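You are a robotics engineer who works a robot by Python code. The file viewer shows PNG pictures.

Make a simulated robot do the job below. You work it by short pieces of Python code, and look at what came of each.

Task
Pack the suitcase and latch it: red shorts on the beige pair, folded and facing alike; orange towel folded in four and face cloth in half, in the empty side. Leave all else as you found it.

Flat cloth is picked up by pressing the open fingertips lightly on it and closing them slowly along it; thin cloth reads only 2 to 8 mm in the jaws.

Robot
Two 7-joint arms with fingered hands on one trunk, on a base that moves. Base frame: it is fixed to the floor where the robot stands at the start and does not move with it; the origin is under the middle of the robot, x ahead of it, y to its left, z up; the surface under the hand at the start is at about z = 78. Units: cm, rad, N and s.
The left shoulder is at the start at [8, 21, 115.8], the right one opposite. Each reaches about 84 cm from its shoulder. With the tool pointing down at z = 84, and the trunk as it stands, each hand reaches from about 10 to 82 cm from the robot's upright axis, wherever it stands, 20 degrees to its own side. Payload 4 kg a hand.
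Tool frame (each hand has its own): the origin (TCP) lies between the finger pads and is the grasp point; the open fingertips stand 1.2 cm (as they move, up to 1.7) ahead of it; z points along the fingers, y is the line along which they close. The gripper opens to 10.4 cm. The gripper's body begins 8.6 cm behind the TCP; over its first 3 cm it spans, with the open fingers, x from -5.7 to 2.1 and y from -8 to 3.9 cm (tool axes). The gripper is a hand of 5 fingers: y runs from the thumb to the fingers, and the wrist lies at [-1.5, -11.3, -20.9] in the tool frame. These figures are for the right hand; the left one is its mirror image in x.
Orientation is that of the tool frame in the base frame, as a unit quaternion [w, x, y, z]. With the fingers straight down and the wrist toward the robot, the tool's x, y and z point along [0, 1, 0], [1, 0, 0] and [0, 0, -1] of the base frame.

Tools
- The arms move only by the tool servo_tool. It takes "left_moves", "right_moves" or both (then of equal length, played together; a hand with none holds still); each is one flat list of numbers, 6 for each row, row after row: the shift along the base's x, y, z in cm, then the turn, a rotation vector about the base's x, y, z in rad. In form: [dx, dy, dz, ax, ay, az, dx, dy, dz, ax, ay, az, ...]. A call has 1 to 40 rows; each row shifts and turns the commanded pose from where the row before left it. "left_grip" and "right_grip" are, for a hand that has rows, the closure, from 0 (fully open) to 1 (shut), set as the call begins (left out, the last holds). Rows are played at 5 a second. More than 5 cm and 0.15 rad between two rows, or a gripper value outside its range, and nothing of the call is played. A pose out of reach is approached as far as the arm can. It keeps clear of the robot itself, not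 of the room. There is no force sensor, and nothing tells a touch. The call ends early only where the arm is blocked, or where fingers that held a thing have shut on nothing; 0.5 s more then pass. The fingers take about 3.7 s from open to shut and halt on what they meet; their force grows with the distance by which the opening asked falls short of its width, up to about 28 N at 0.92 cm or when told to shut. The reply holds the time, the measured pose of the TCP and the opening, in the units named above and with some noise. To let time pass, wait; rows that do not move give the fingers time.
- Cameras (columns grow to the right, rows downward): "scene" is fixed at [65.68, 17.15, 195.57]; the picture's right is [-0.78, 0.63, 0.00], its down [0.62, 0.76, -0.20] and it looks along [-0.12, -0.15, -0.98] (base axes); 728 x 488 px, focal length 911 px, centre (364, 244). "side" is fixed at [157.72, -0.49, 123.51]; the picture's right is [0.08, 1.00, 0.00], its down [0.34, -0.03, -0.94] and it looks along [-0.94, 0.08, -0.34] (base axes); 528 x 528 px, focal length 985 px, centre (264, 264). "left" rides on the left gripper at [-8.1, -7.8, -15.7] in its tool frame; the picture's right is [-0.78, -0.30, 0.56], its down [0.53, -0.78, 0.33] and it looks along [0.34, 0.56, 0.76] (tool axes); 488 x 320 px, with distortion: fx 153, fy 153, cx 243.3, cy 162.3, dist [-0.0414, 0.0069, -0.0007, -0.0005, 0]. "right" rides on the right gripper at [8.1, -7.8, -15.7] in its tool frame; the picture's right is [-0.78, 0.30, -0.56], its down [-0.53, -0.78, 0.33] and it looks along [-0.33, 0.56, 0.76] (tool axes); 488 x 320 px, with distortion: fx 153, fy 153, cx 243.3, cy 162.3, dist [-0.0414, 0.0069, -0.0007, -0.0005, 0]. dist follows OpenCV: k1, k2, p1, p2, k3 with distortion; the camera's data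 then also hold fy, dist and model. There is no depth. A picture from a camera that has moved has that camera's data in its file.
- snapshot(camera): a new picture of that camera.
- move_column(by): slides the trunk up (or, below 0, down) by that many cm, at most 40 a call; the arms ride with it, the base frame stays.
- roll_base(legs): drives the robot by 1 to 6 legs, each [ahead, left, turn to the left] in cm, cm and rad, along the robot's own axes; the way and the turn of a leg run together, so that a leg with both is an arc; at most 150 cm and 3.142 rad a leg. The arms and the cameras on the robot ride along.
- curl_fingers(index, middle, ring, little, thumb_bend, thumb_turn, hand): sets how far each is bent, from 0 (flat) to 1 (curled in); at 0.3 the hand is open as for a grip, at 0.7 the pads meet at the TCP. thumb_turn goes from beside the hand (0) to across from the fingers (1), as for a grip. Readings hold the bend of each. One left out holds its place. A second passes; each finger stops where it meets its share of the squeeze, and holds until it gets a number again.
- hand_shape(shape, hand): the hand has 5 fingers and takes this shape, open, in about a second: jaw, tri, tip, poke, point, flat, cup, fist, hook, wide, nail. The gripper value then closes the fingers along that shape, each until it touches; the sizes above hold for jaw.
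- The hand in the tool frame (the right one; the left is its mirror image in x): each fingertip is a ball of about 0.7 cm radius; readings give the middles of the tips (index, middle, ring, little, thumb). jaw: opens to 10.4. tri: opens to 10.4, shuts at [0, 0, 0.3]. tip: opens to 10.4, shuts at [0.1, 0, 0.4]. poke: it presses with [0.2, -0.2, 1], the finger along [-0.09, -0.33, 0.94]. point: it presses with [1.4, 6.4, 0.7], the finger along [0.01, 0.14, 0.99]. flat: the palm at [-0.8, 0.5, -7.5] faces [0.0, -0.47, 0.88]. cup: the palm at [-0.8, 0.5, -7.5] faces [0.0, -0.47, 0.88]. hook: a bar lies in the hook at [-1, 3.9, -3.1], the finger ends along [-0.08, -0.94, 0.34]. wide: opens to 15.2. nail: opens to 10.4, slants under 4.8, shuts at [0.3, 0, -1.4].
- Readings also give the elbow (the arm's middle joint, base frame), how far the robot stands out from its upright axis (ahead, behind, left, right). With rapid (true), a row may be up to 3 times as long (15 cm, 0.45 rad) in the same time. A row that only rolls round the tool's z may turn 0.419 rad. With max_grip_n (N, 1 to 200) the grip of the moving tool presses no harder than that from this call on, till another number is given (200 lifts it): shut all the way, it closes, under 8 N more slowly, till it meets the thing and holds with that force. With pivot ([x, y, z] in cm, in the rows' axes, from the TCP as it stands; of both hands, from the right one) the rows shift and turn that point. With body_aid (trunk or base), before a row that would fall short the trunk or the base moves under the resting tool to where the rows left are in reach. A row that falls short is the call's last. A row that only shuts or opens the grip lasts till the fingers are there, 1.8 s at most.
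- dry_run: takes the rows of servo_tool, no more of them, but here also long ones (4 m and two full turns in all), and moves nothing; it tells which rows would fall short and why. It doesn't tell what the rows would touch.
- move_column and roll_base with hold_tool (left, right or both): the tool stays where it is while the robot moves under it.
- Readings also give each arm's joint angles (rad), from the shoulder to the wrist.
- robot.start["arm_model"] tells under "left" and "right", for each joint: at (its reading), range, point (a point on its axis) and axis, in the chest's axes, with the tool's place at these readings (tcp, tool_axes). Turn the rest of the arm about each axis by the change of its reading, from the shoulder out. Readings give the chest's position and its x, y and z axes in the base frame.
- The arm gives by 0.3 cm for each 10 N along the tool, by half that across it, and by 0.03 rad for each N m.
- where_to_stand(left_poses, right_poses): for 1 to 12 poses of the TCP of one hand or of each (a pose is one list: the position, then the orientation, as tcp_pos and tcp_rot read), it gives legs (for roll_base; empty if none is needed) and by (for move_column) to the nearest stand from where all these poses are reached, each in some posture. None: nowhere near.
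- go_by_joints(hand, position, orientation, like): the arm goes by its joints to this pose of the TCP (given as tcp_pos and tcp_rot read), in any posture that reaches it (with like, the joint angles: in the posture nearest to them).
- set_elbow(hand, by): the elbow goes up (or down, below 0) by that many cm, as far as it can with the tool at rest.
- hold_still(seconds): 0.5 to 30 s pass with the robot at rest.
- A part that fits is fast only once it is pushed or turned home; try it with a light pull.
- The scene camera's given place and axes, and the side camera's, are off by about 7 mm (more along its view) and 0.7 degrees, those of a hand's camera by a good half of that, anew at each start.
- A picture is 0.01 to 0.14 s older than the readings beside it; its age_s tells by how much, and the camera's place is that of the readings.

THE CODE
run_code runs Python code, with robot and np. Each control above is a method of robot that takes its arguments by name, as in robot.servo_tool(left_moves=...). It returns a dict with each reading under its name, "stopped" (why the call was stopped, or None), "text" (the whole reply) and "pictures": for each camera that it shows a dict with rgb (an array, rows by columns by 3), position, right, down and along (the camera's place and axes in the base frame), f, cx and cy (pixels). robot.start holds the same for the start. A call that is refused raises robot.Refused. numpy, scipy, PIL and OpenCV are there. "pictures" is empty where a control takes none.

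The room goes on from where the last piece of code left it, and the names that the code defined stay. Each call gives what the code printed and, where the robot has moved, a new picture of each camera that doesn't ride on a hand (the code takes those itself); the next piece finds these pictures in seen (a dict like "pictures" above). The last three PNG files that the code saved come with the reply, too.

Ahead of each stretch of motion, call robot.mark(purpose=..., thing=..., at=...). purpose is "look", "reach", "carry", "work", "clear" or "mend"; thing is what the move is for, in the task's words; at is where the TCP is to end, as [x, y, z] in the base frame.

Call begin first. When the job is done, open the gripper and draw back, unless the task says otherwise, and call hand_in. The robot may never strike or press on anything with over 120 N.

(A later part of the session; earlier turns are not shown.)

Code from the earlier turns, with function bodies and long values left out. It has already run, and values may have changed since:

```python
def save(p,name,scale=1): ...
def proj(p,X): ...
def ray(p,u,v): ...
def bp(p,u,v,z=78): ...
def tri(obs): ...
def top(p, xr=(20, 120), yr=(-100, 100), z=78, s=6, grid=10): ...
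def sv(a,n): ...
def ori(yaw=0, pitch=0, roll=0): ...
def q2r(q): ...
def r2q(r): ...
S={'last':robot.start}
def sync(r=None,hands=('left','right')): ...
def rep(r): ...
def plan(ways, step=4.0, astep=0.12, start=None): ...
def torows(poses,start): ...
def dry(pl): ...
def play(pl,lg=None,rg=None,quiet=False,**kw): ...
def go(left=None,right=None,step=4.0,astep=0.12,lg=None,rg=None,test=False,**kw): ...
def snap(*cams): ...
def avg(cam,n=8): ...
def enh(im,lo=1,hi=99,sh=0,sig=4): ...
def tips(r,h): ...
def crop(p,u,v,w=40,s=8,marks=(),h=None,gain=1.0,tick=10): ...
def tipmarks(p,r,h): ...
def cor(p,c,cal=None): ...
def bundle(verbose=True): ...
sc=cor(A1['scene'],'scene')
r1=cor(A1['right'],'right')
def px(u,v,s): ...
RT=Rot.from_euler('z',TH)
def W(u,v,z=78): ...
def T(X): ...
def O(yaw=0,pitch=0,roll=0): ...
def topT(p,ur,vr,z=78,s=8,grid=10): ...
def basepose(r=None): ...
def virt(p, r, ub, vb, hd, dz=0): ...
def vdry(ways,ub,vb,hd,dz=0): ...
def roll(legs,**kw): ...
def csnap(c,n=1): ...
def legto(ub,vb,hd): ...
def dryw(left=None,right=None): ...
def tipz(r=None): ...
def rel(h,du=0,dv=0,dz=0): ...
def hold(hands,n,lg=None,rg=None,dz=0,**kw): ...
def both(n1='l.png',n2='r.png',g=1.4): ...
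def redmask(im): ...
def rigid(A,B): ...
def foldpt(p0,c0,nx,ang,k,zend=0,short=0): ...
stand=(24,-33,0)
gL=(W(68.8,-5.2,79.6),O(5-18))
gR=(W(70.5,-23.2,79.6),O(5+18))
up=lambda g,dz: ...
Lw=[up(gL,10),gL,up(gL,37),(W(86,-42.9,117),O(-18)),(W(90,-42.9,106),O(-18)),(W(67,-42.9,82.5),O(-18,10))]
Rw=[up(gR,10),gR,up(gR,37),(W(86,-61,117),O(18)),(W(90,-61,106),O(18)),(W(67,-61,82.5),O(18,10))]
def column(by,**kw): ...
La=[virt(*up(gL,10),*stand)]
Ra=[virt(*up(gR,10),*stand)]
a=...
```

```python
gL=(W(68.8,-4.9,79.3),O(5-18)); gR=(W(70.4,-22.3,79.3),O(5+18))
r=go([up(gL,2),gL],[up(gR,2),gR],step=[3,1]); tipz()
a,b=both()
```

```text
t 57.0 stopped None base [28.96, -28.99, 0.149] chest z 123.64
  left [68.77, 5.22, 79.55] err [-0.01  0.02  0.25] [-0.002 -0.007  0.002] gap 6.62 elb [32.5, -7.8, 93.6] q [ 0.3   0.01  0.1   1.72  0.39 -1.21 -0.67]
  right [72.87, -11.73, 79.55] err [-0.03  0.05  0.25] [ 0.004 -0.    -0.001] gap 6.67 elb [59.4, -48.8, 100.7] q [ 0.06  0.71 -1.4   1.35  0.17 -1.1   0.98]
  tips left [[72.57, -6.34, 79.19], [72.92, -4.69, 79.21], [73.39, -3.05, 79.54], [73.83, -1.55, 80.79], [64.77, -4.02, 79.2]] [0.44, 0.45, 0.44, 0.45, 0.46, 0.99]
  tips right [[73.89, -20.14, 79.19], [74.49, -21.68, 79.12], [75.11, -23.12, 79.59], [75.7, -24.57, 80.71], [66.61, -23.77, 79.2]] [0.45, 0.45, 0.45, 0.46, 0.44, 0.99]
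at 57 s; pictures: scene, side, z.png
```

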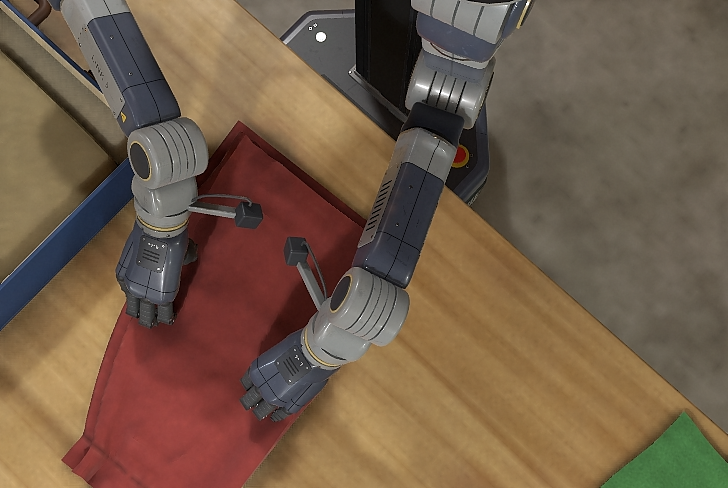

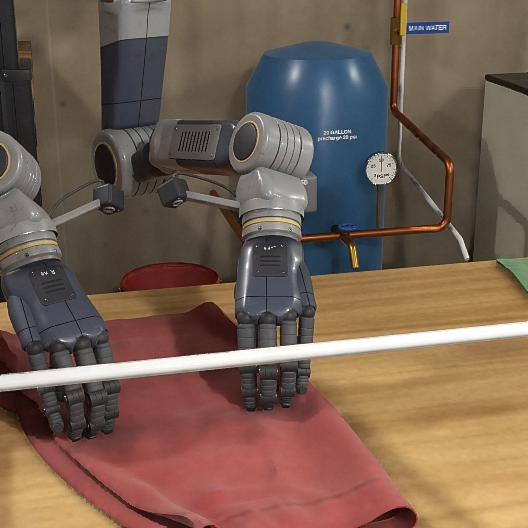

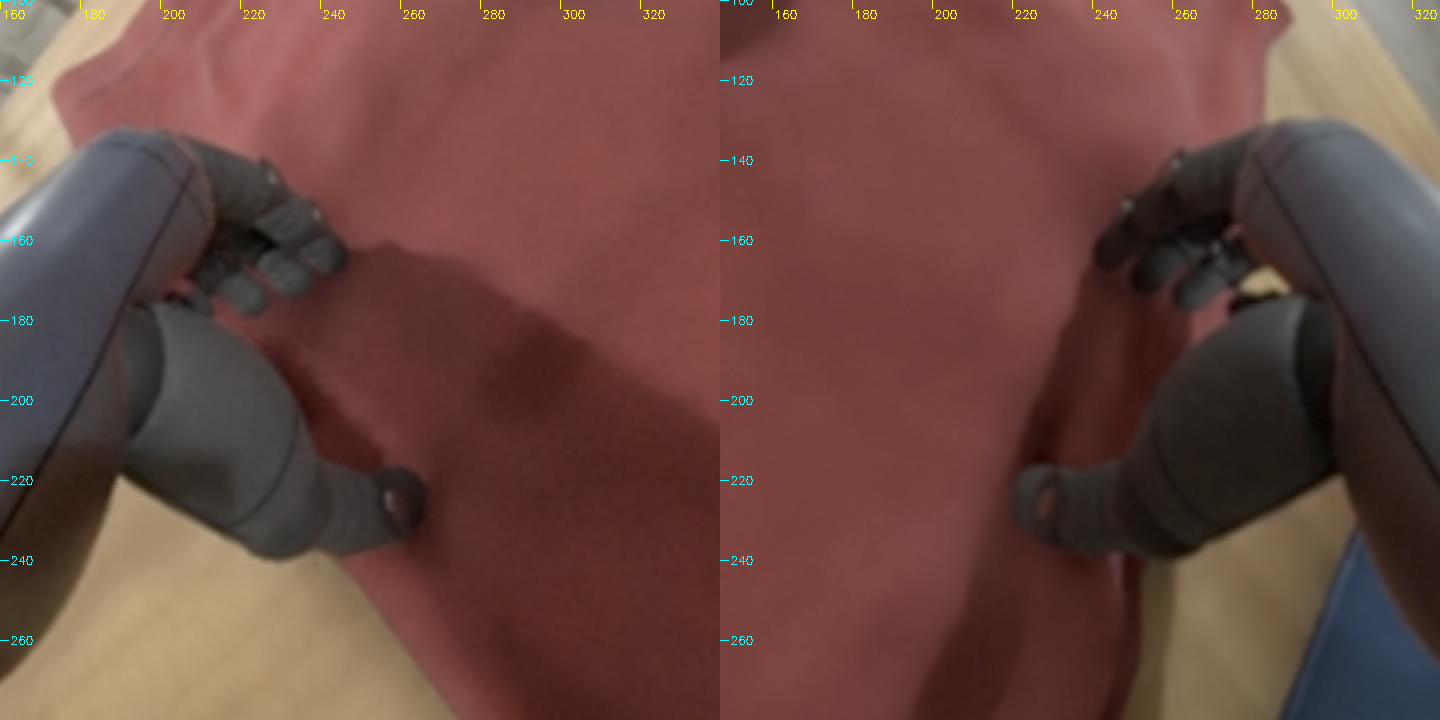

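```python
r=hold(['left','right'],13,lg=1,rg=1,dz=0.0); tipz()
a,b=both()
s=csnap('scene',2)
sv(np.hstack([topT(x,(42,102),(-38,8),z=79,s=10,grid=5) for x in (s,a,b)]),'a.png')
```

```text
t 62.9 stopped None base [28.96, -28.99, 0.149] chest z 123.62
  left [68.85, 5.13, 79.74] err [ 0.07 -0.07  0.44] [ 0.001 -0.007 -0.   ] gap 0.0 elb [32.5, -7.8, 93.6] q [ 0.3   0.02  0.1   1.72  0.39 -1.21 -0.67]
  right [72.8, -11.5, 79.71] err [-0.1   0.28  0.41] [ 0.007 -0.004  0.005] gap 0.0 elb [59.5, -48.7, 100.7] q [ 0.06  0.71 -1.4   1.35  0.18 -1.1   0.98]
  tips left [[69.0, -5.62, 79.4], [69.38, -3.81, 79.23], [69.39, -2.29, 79.69], [73.63, -1.54, 80.93], [67.72, -4.85, 79.39]] [0.7, 0.71, 0.72, 0.46, 0.66, 1.0]
  tips right [[70.35, -21.37, 79.33], [71.17, -22.98, 79.23], [71.39, -24.64, 79.73], [75.53, -24.48, 80.86], [68.91, -22.51, 79.43]] [0.7, 0.71, 0.72, 0.46, 0.65, 1.0]
at 63 s; pictures: scene, side, z.png, a.png
```

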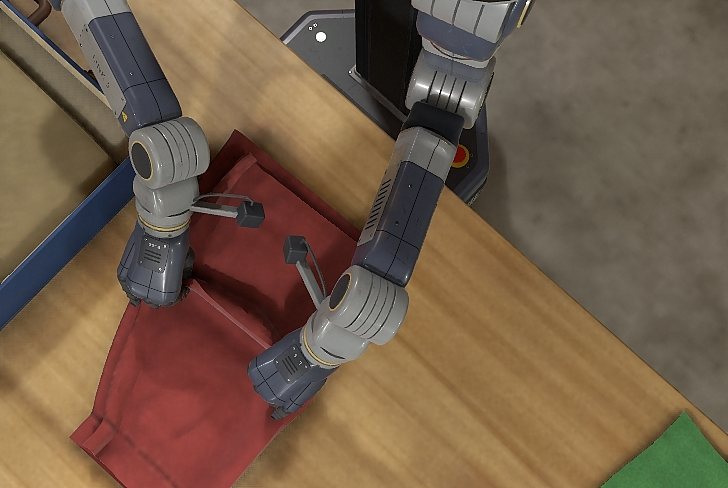

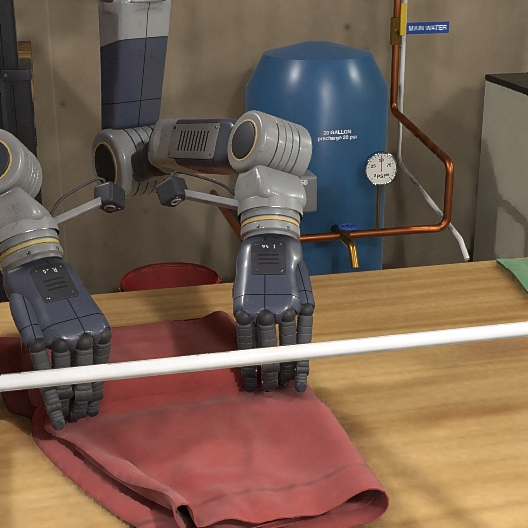

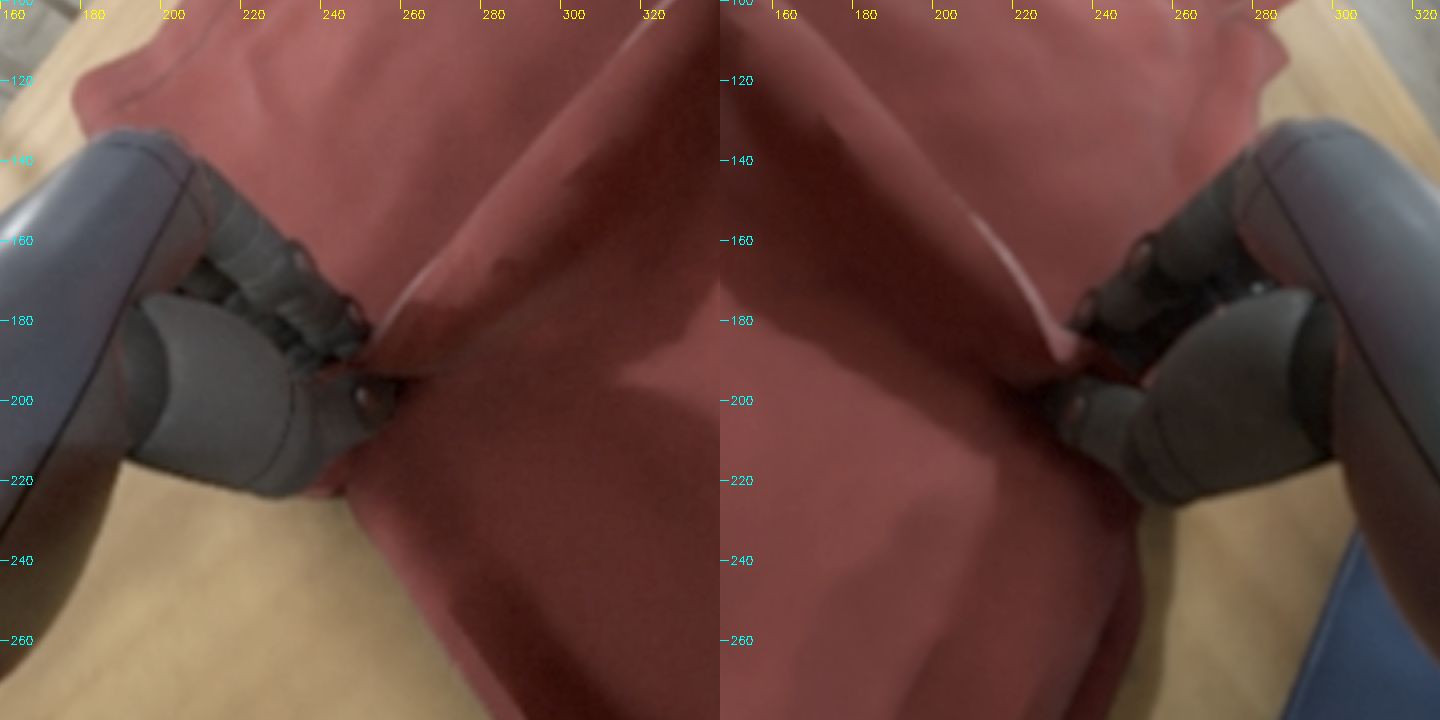

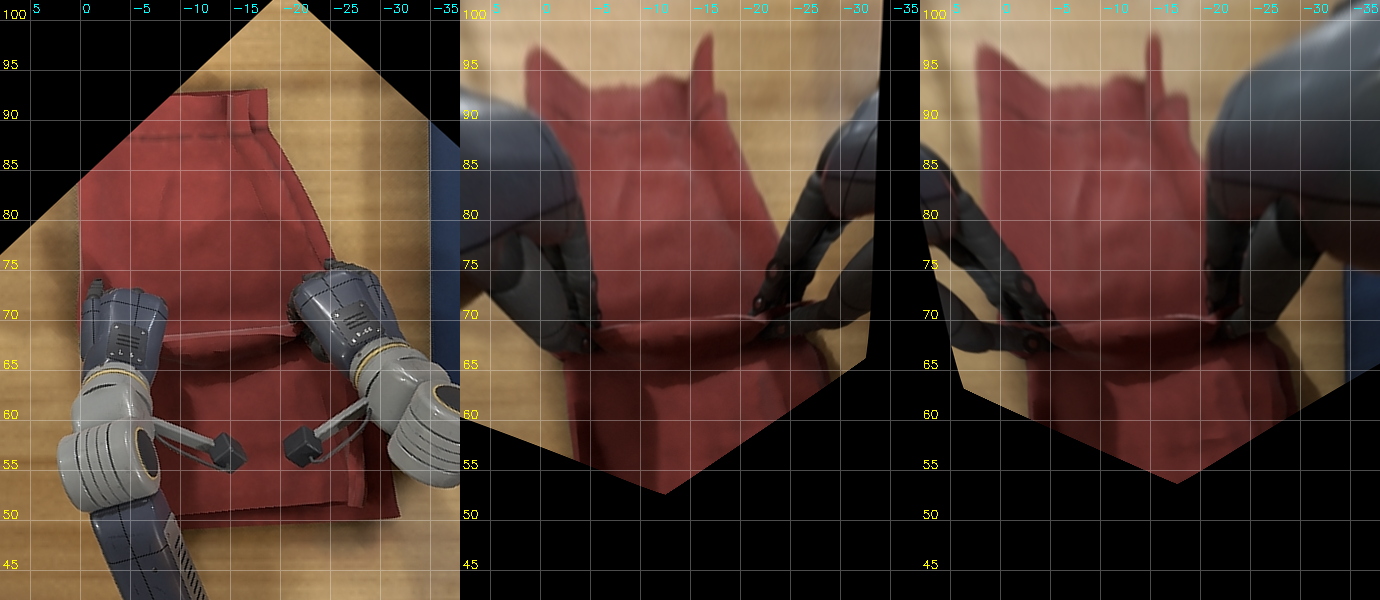

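```python
robot.mark(purpose='carry',thing='red shorts onto the beige pair',at=W(67,-61,82.5).tolist())
r=go([rel('left',dz=11)],[rel('right',dz=11)],step=2)
a=csnap('left');b=csnap('right');save(a,'l.png',2);save(b,'r.png',2)
```

```text
t 64.6 stopped None base [28.96, -28.99, 0.149] chest z 123.68
  left [68.8, 5.15, 90.19] err [ 0.02 -0.05 -0.11] [ 0.  0. -0.] gap 0.0 elb [36.7, -5.8, 93.8] q [ 0.3   0.17  0.11  1.95  0.35 -1.58 -0.54]
  right [72.82, -11.68, 90.29] err [-0.08  0.1  -0.01] [-0.001 -0.002  0.001] gap 0.0 elb [62.5, -48.0, 103.7] q [ 0.04  0.86 -1.28  1.56  0.32 -1.39  0.92]
at 65 s; pictures: scene, side, l.png, r.png
```

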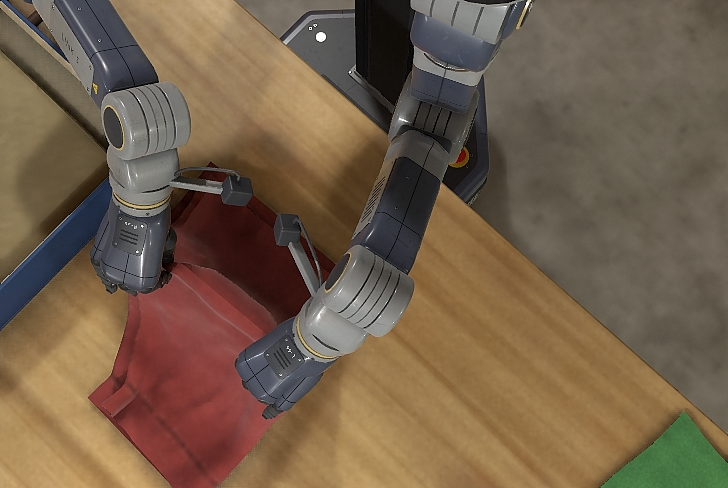

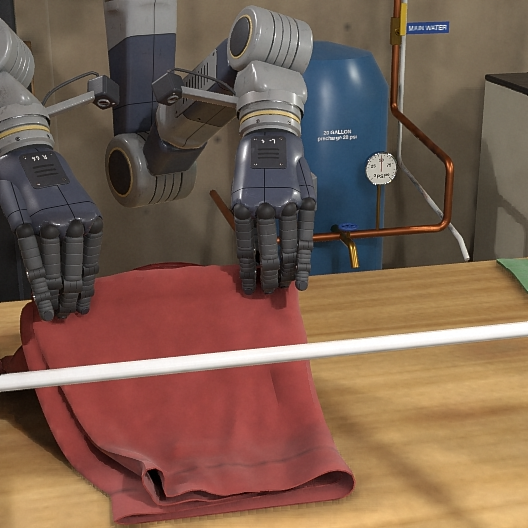

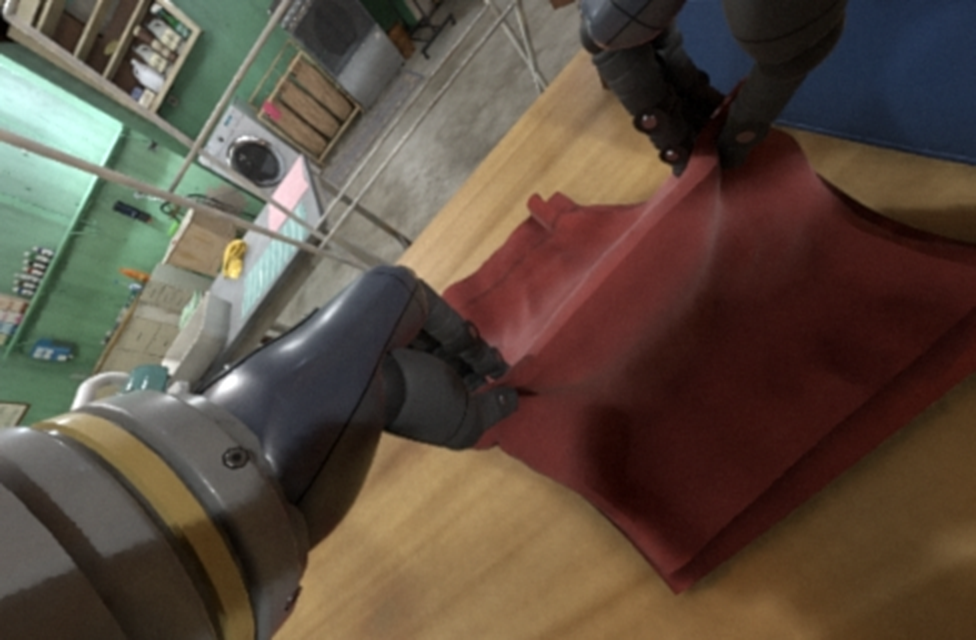

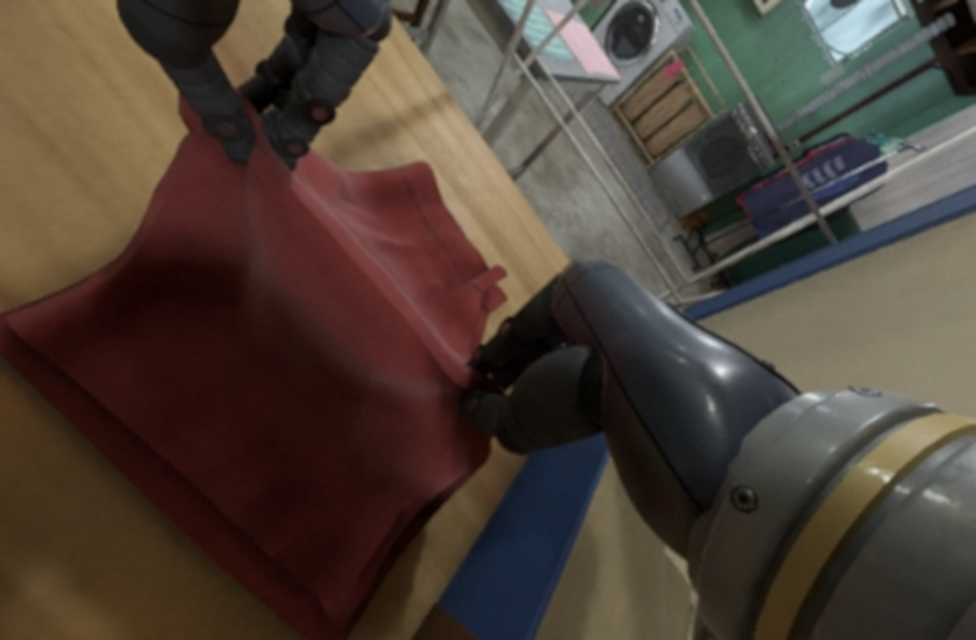

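```python
Lc=[(W(69.4,-4.9,108),O(-16)),(W(71,-8,117),O(-17))];Rc=[(W(69.9,-22.5,108),O(20)),(W(71,-25.7,117),O(18))]
if dryw(Lc,Rc):
    r=go(Lc,Rc,step=2.6)
    a=csnap('left');b=csnap('right');save(a,'l.png',2);save(b,'r.png',2)
```

```text
every row is in reach
t 67.3 stopped None base [28.96, -28.99, 0.149] chest z 123.56
  left [71.42, 2.37, 116.96] err [ 0.01 -0.09 -0.04] [-0.004 -0.001 -0.003] gap 0.0 elb [49.2, 16.1, 112.0] q [ 0.79  1.23 -0.56  1.87  1.09 -1.99  0.27]
  right [73.86, -14.91, 117.03] err [-0.13  0.14  0.03] [ 0.003 -0.002  0.003] gap 0.0 elb [69.7, -45.1, 120.2] q [-0.02  1.5  -0.94  1.61  0.85 -1.89  0.95]
at 68 s; pictures: scene, side, l.png, r.png
```

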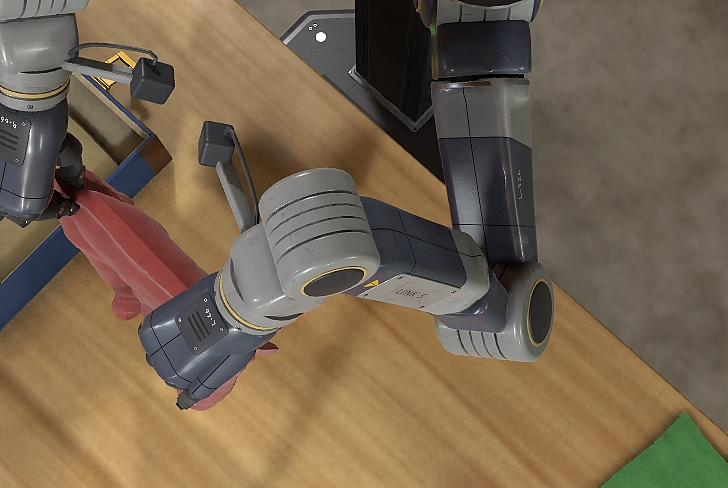

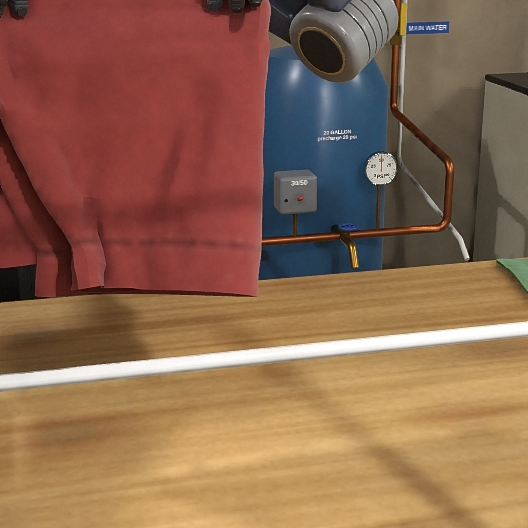

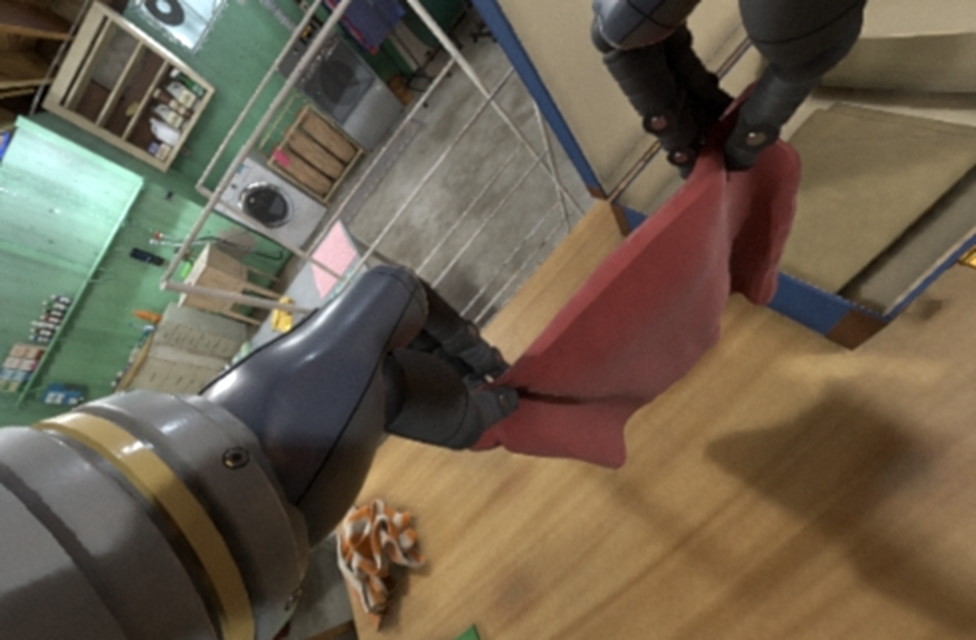

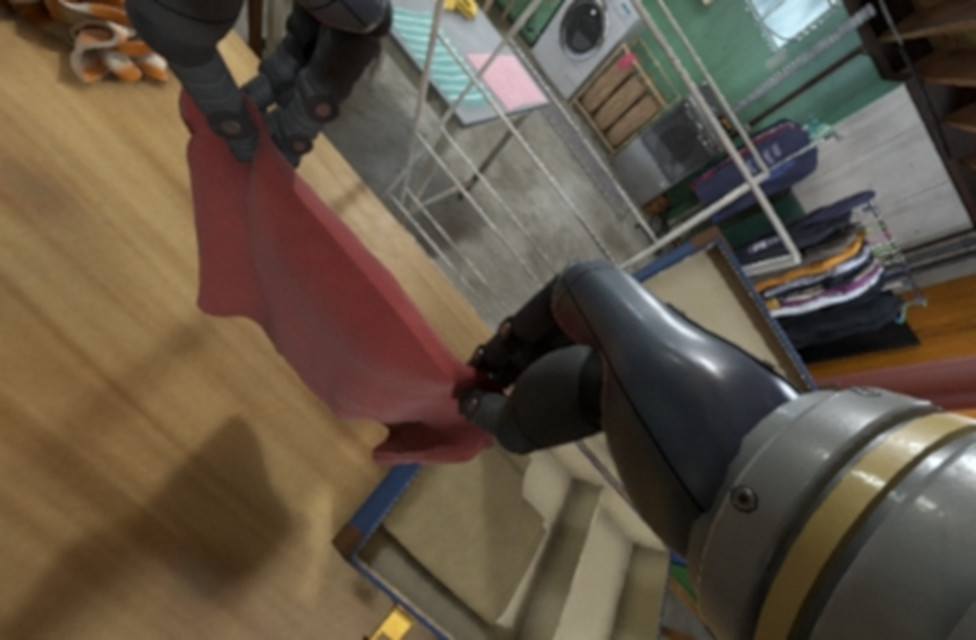

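```python
def bpu(p,u,v,uu):
    d=RT.inv().apply(ray(p,u,v));o=RT.inv().apply(p['position']);return np.round(o+d*(uu-o[0])/d[0],2)
sd=csnap('side',3);s=csnap('scene',3);a=csnap('left',3);b=csnap('right',3)
for q in [(258,296),(270,8),(36,297),(104,287),(0,268),(150,293)]: print(q,bpu(sd,*q,73))
print('hem inner',T(tri([(a,*px(620,467,2)),(b,*px(200,312,2)),(s,277,349)])[0]),tri([(a,*px(620,467,2)),(b,*px(200,312,2)),(s,277,349)])[1])
print('hem outer',T(tri([(a,*px(768,304,2)),(b,*px(373,458,2))])[0]),tri([(a,*px(768,304,2)),(b,*px(373,458,2))])[1])
print('waist top corner',T(tri([(sd,100,288),(s,122,318)])[0]))
print('waist fold corner',T(tri([(sd,258,296),(s,200,408)])[0]))
sv(topT(b,(55,100),(-100,-30),z=87.5,s=14,grid=5),'a.png')
```

```text
(258, 296) [73.   -5.57 90.29]
(270, 8) [ 73.    -4.34 116.06]
(36, 297) [ 73.   -25.44  92.07]
(104, 287) [ 73.   -19.52  92.46]
(0, 268) [ 73.   -28.22  95.01]
(150, 293) [ 73.   -15.49  91.52]
hem inner [66.34 -5.53 92.83] [array([-4.5, -1.6]), array([4.1, 1.3]), array([ 7.9, -7.7])]
hem outer [ 66.5  -27.54  98.5 ] [array([-1.9, -1.4]), array([-1.7,  1.4])]
waist top corner [ 76.95 -20.26  93.95]
waist fold corner [78.17 -7.02 92.45]
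at 70 s; pictures: a.png
```

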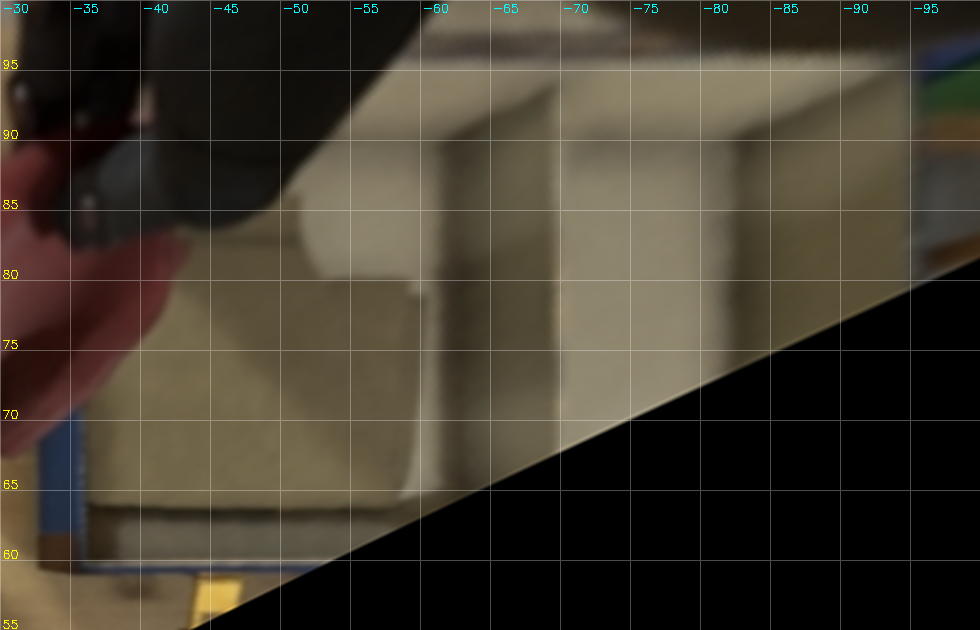

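```python
vl,vr=-42.3,-60.0
def pair(u,z,pitch=0,dv=0): return (W(u,vl+dv,z),O(-17,pitch)),(W(u,vr+dv,z),O(17,pitch))
def pairs(lst): 
    p=[pair(*x) for x in lst]; return [a for a,b in p],[b for a,b in p]
Lc,Rc=pairs([(80,117.5,0,6),(84,116.5,0,0.5),(86.5,112,0),(87.5,108,0),(91,106.5,0)])
Ld,Rd=pairs([(91.3,103,0),(86,101.8,2),(80,98.5,4),(74,92,7),(69.5,86,9),(67.3,82.6,10)])
if dryw(Lc+Ld,Rc+Rd):
    r=go(Lc,Rc,step=[2.8,2,1.8,1.6,1.5])
    a=csnap('left');b=csnap('right');save(a,'l.png',2);save(b,'r.png',2)
```

```text
every row is in reach
t 74.9 stopped None base [28.96, -28.99, 0.149] chest z 123.63
  left [96.34, -28.91, 106.51] err [ 0.14 -0.36  0.01] [-0.004 -0.001 -0.003] gap 0.0 elb [63.6, -5.5, 120.2] q [-0.16  1.48 -1.13  0.74  0.85 -1.23  0.56]
  right [98.86, -46.19, 106.43] err [ 0.07 -0.13 -0.07] [0.001 0.002 0.   ] gap 0.0 elb [64.2, -64.0, 114.6] q [ 0.66  1.31 -0.93  1.1   1.04 -1.33 -0.06]
at 75 s; pictures: scene, side, l.png, r.png
```

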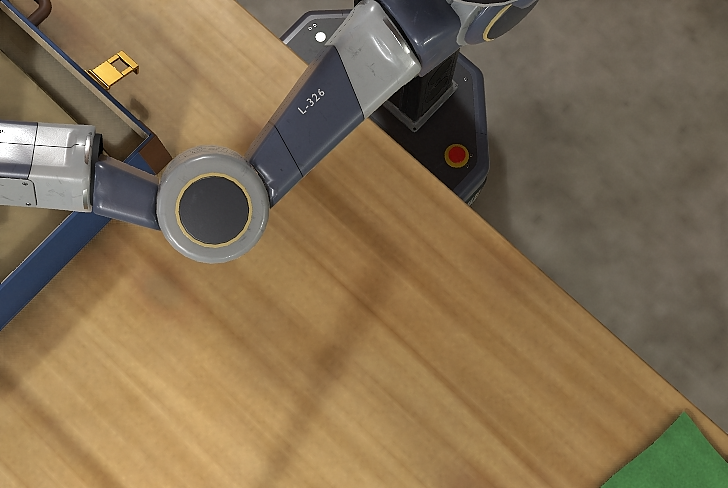

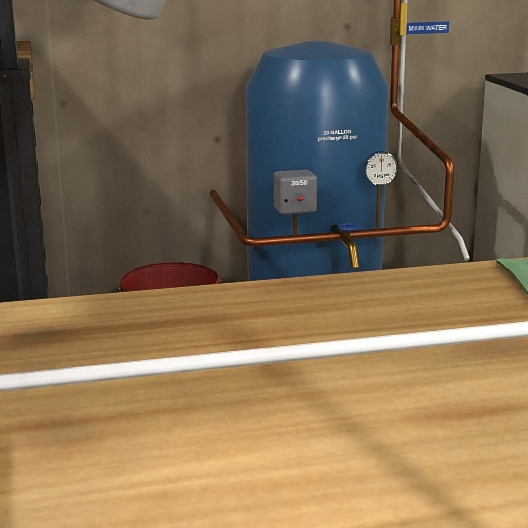

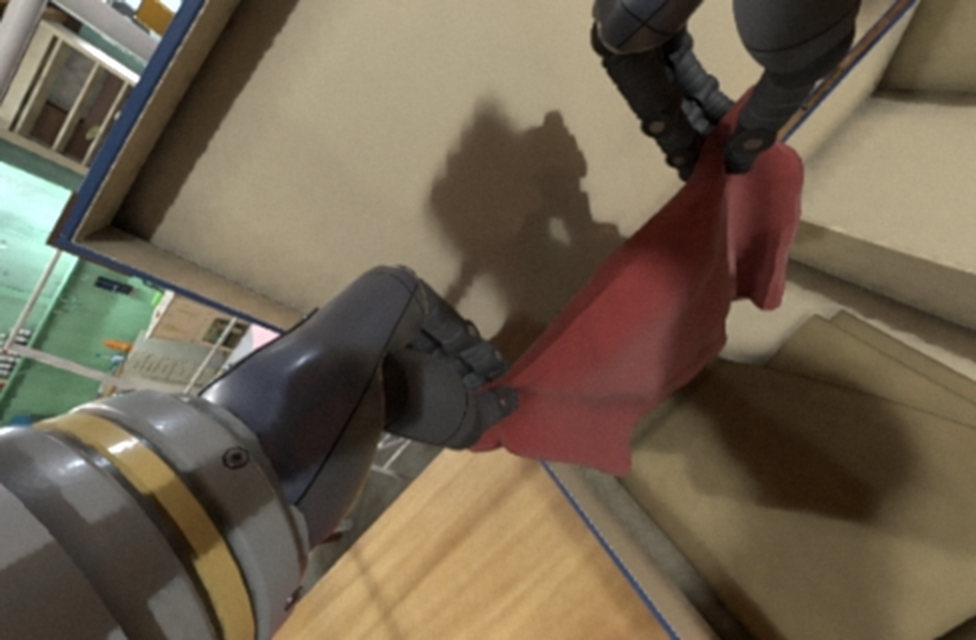

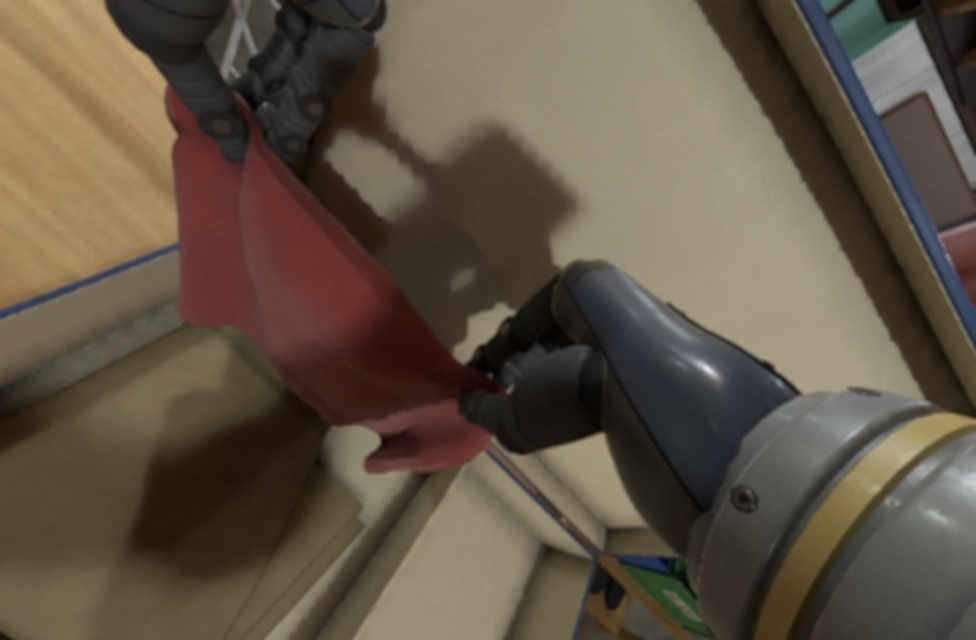

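```python
a=csnap('left',4);b=csnap('right',4)
for nm,(p,q) in {'inner':((627,474),(183,322)),'outer':((767,309),(365,468)),'pleat':((735,297),(381,432)),'belly':((722,352),(330,422)),'fold end R':((800,165),(490,445))}.items():
    X,e=tri([(a,*px(*p,2)),(b,*px(*q,2))]);print(nm,T(X),e)
sv(np.hstack([crop(a,350,150,w=70,h=100,s=5,gain=1.5,tick=20),crop(b,185,170,w=80,h=100,s=5,gain=1.5,tick=20)]),'z.png')
```

```text
inner [ 84.29 -41.55  87.19] [array([-0.5, -0.6]), array([-0.8,  0.5])]
outer [ 86.3  -62.9   84.74] [array([0.4, 0.2]), array([ 0.3, -0.3])]
pleat [ 88.62 -60.76  89.19] [array([-1.4, -1. ]), array([-1.2,  1.1])]
belly [ 86.65 -56.73  85.77] [array([-1.5, -1.2]), array([-1.5,  1.2])]
fold end R [ 88.5  -63.58 103.89] [array([-5.1, -7.9]), array([-7.4,  3.8])]
at 77 s; pictures: z.png
```

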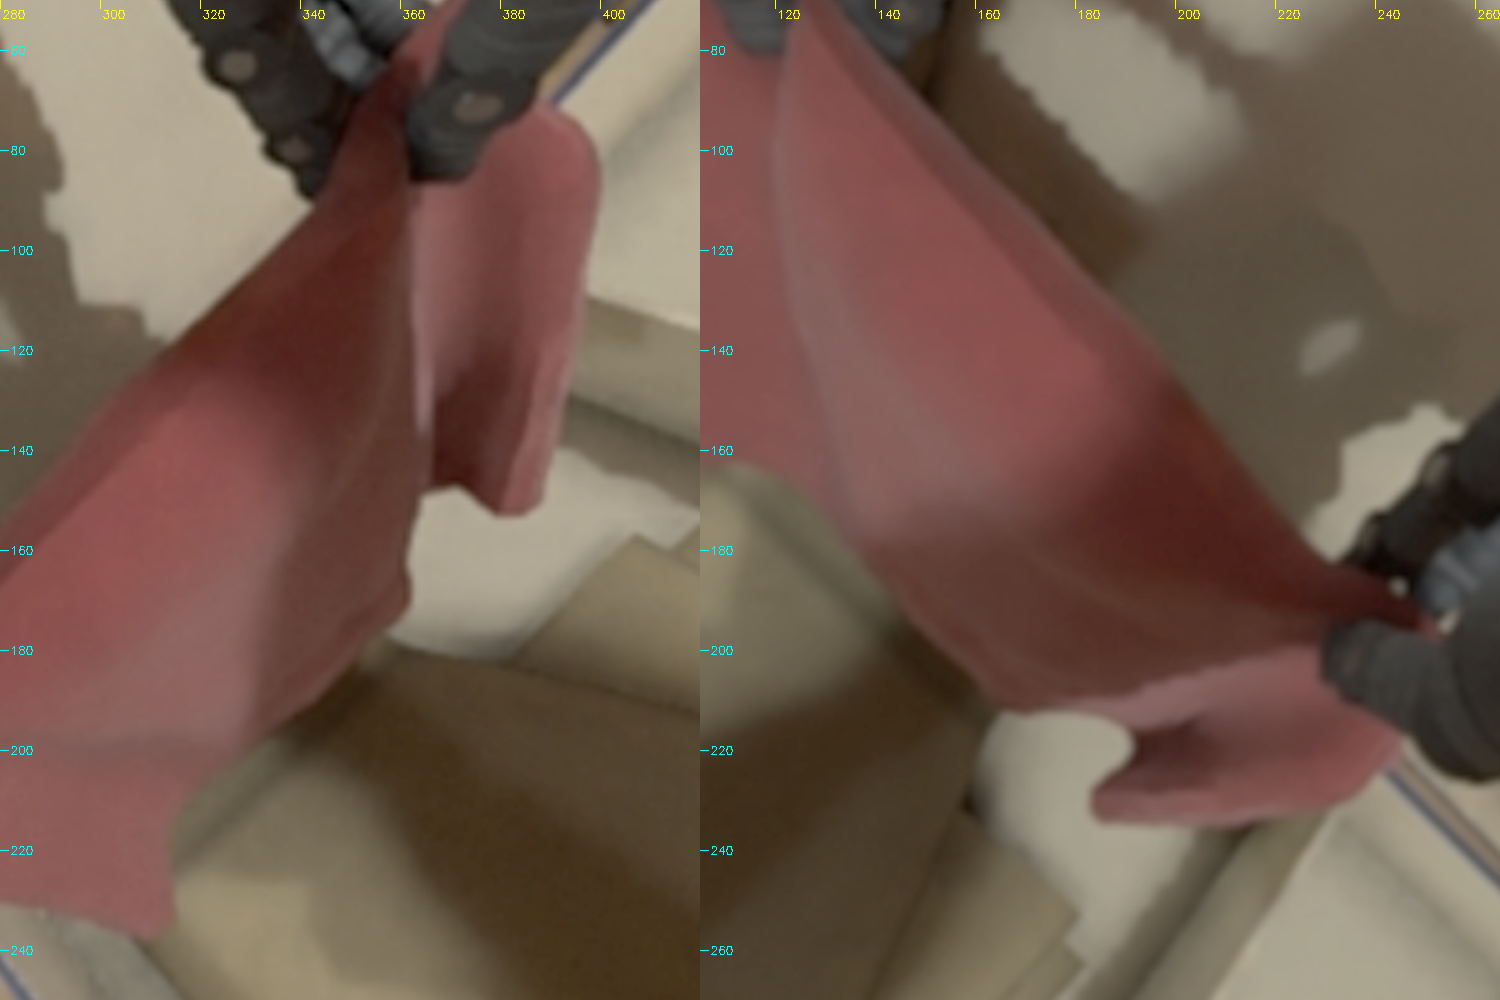

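```python
Ld,Rd=pairs([(91.5,101.8,0),(86,101,2),(80,99.8,4),(75,96,6),(70.5,89.5,8)])
r=go(Ld,Rd,step=[1.5,1.5,1.6,1.6,1.6])
a=csnap('left');b=csnap('right');save(a,'l.png',2);save(b,'r.png',2)
sv(np.hstack([topT(x,(55,100),(-75,-30),z=81,s=14,grid=5) for x in (a,b)]),'a.png')
```

```text
t 81.4 stopped None base [28.96, -28.99, 0.149] chest z 123.66
  left [75.9, -31.72, 89.56] err [-0.02 -0.17  0.06] [ 0.001  0.002 -0.004] gap 0.0 elb [56.9, 1.6, 106.5] q [ 0.12  0.96 -1.57  1.63  0.22 -1.34  1.27]
  right [78.52, -49.07, 89.48] err [ 0.01 -0.01 -0.02] [-0.005  0.004  0.002] gap 0.0 elb [39.2, -60.8, 96.3] q [ 1.62  0.43 -1.44  1.92  0.69 -1.19 -0.32]
at 81 s; pictures: scene, side, l.png, r.png, a.png
```

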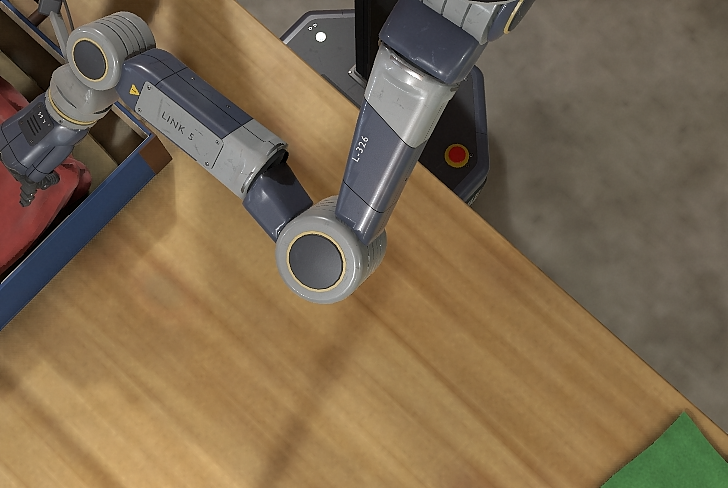

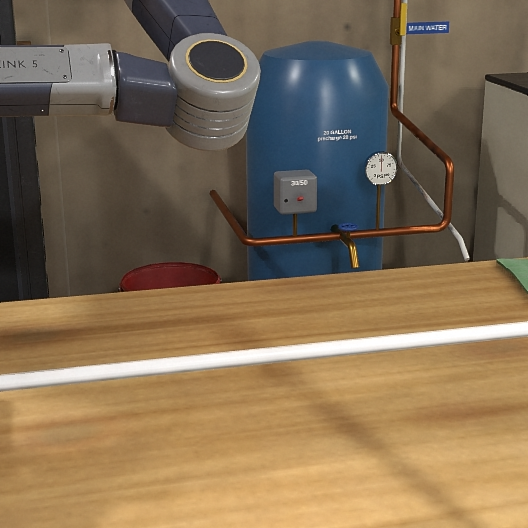

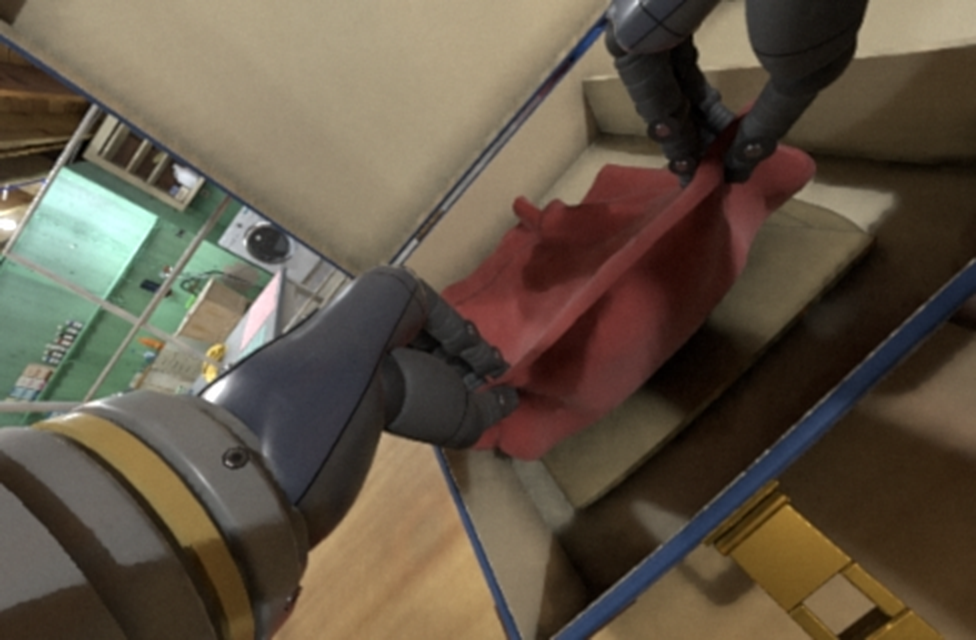

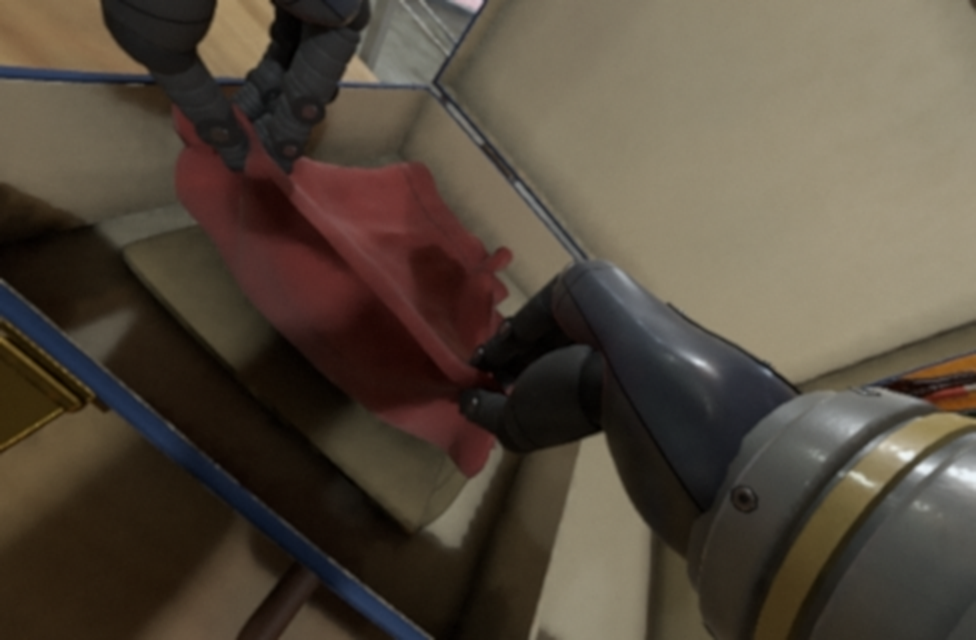

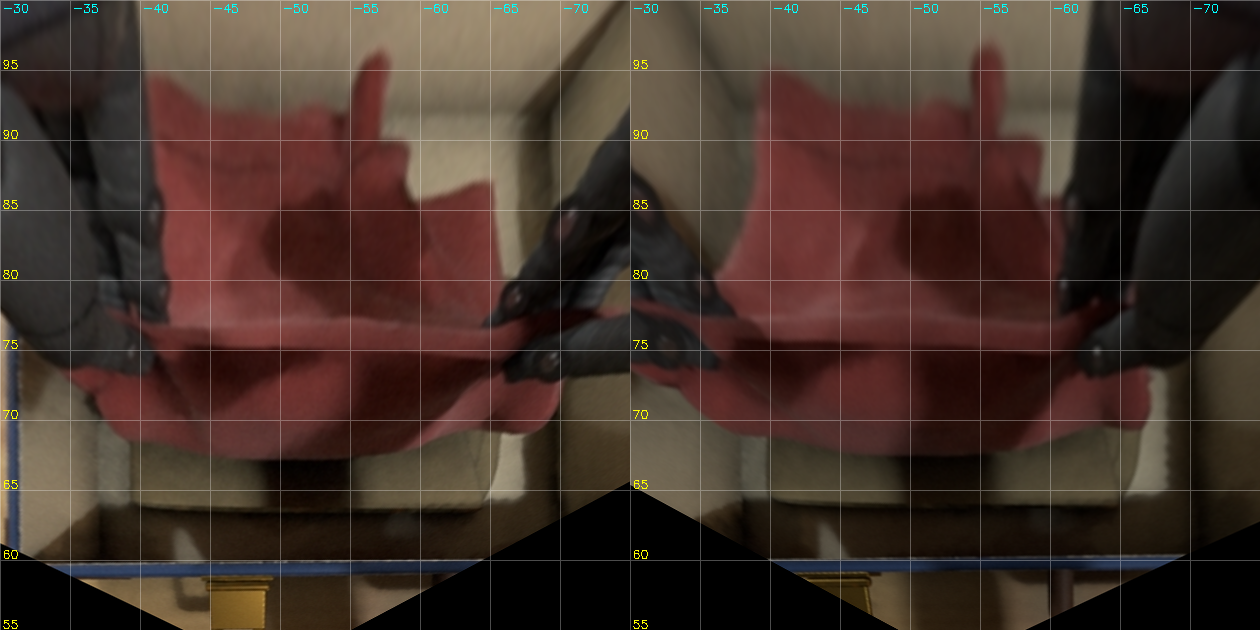

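```python
Ld,Rd=pairs([(67.6,86.3,8),(66.6,83.2,8)])
r=go(Ld,Rd,step=[1.4,1.2])
a=csnap('left');b=csnap('right');save(a,'l.png',2);save(b,'r.png',2)
sv(np.hstack([topT(x,(55,100),(-75,-30),z=81,s=14,grid=5) for x in (a,b)]),'a.png')
```

```text
t 83.3 stopped None base [28.96, -28.99, 0.149] chest z 123.65
  left [72.09, -32.31, 83.38] err [ 0.03 -0.19  0.18] [-0.001  0.    -0.003] gap 0.0 elb [54.5, 1.2, 103.4] q [ 0.14  0.82 -1.7   1.61  0.04 -1.29  1.39]
  right [74.72, -49.67, 83.3] err [ 0.07 -0.04  0.1 ] [ 0.004 -0.005  0.004] gap 0.0 elb [35.1, -69.8, 103.1] q [ 1.87  0.79 -2.02  1.89  0.75 -0.71 -0.08]
at 83 s; pictures: scene, side, l.png, r.png, a.png
```

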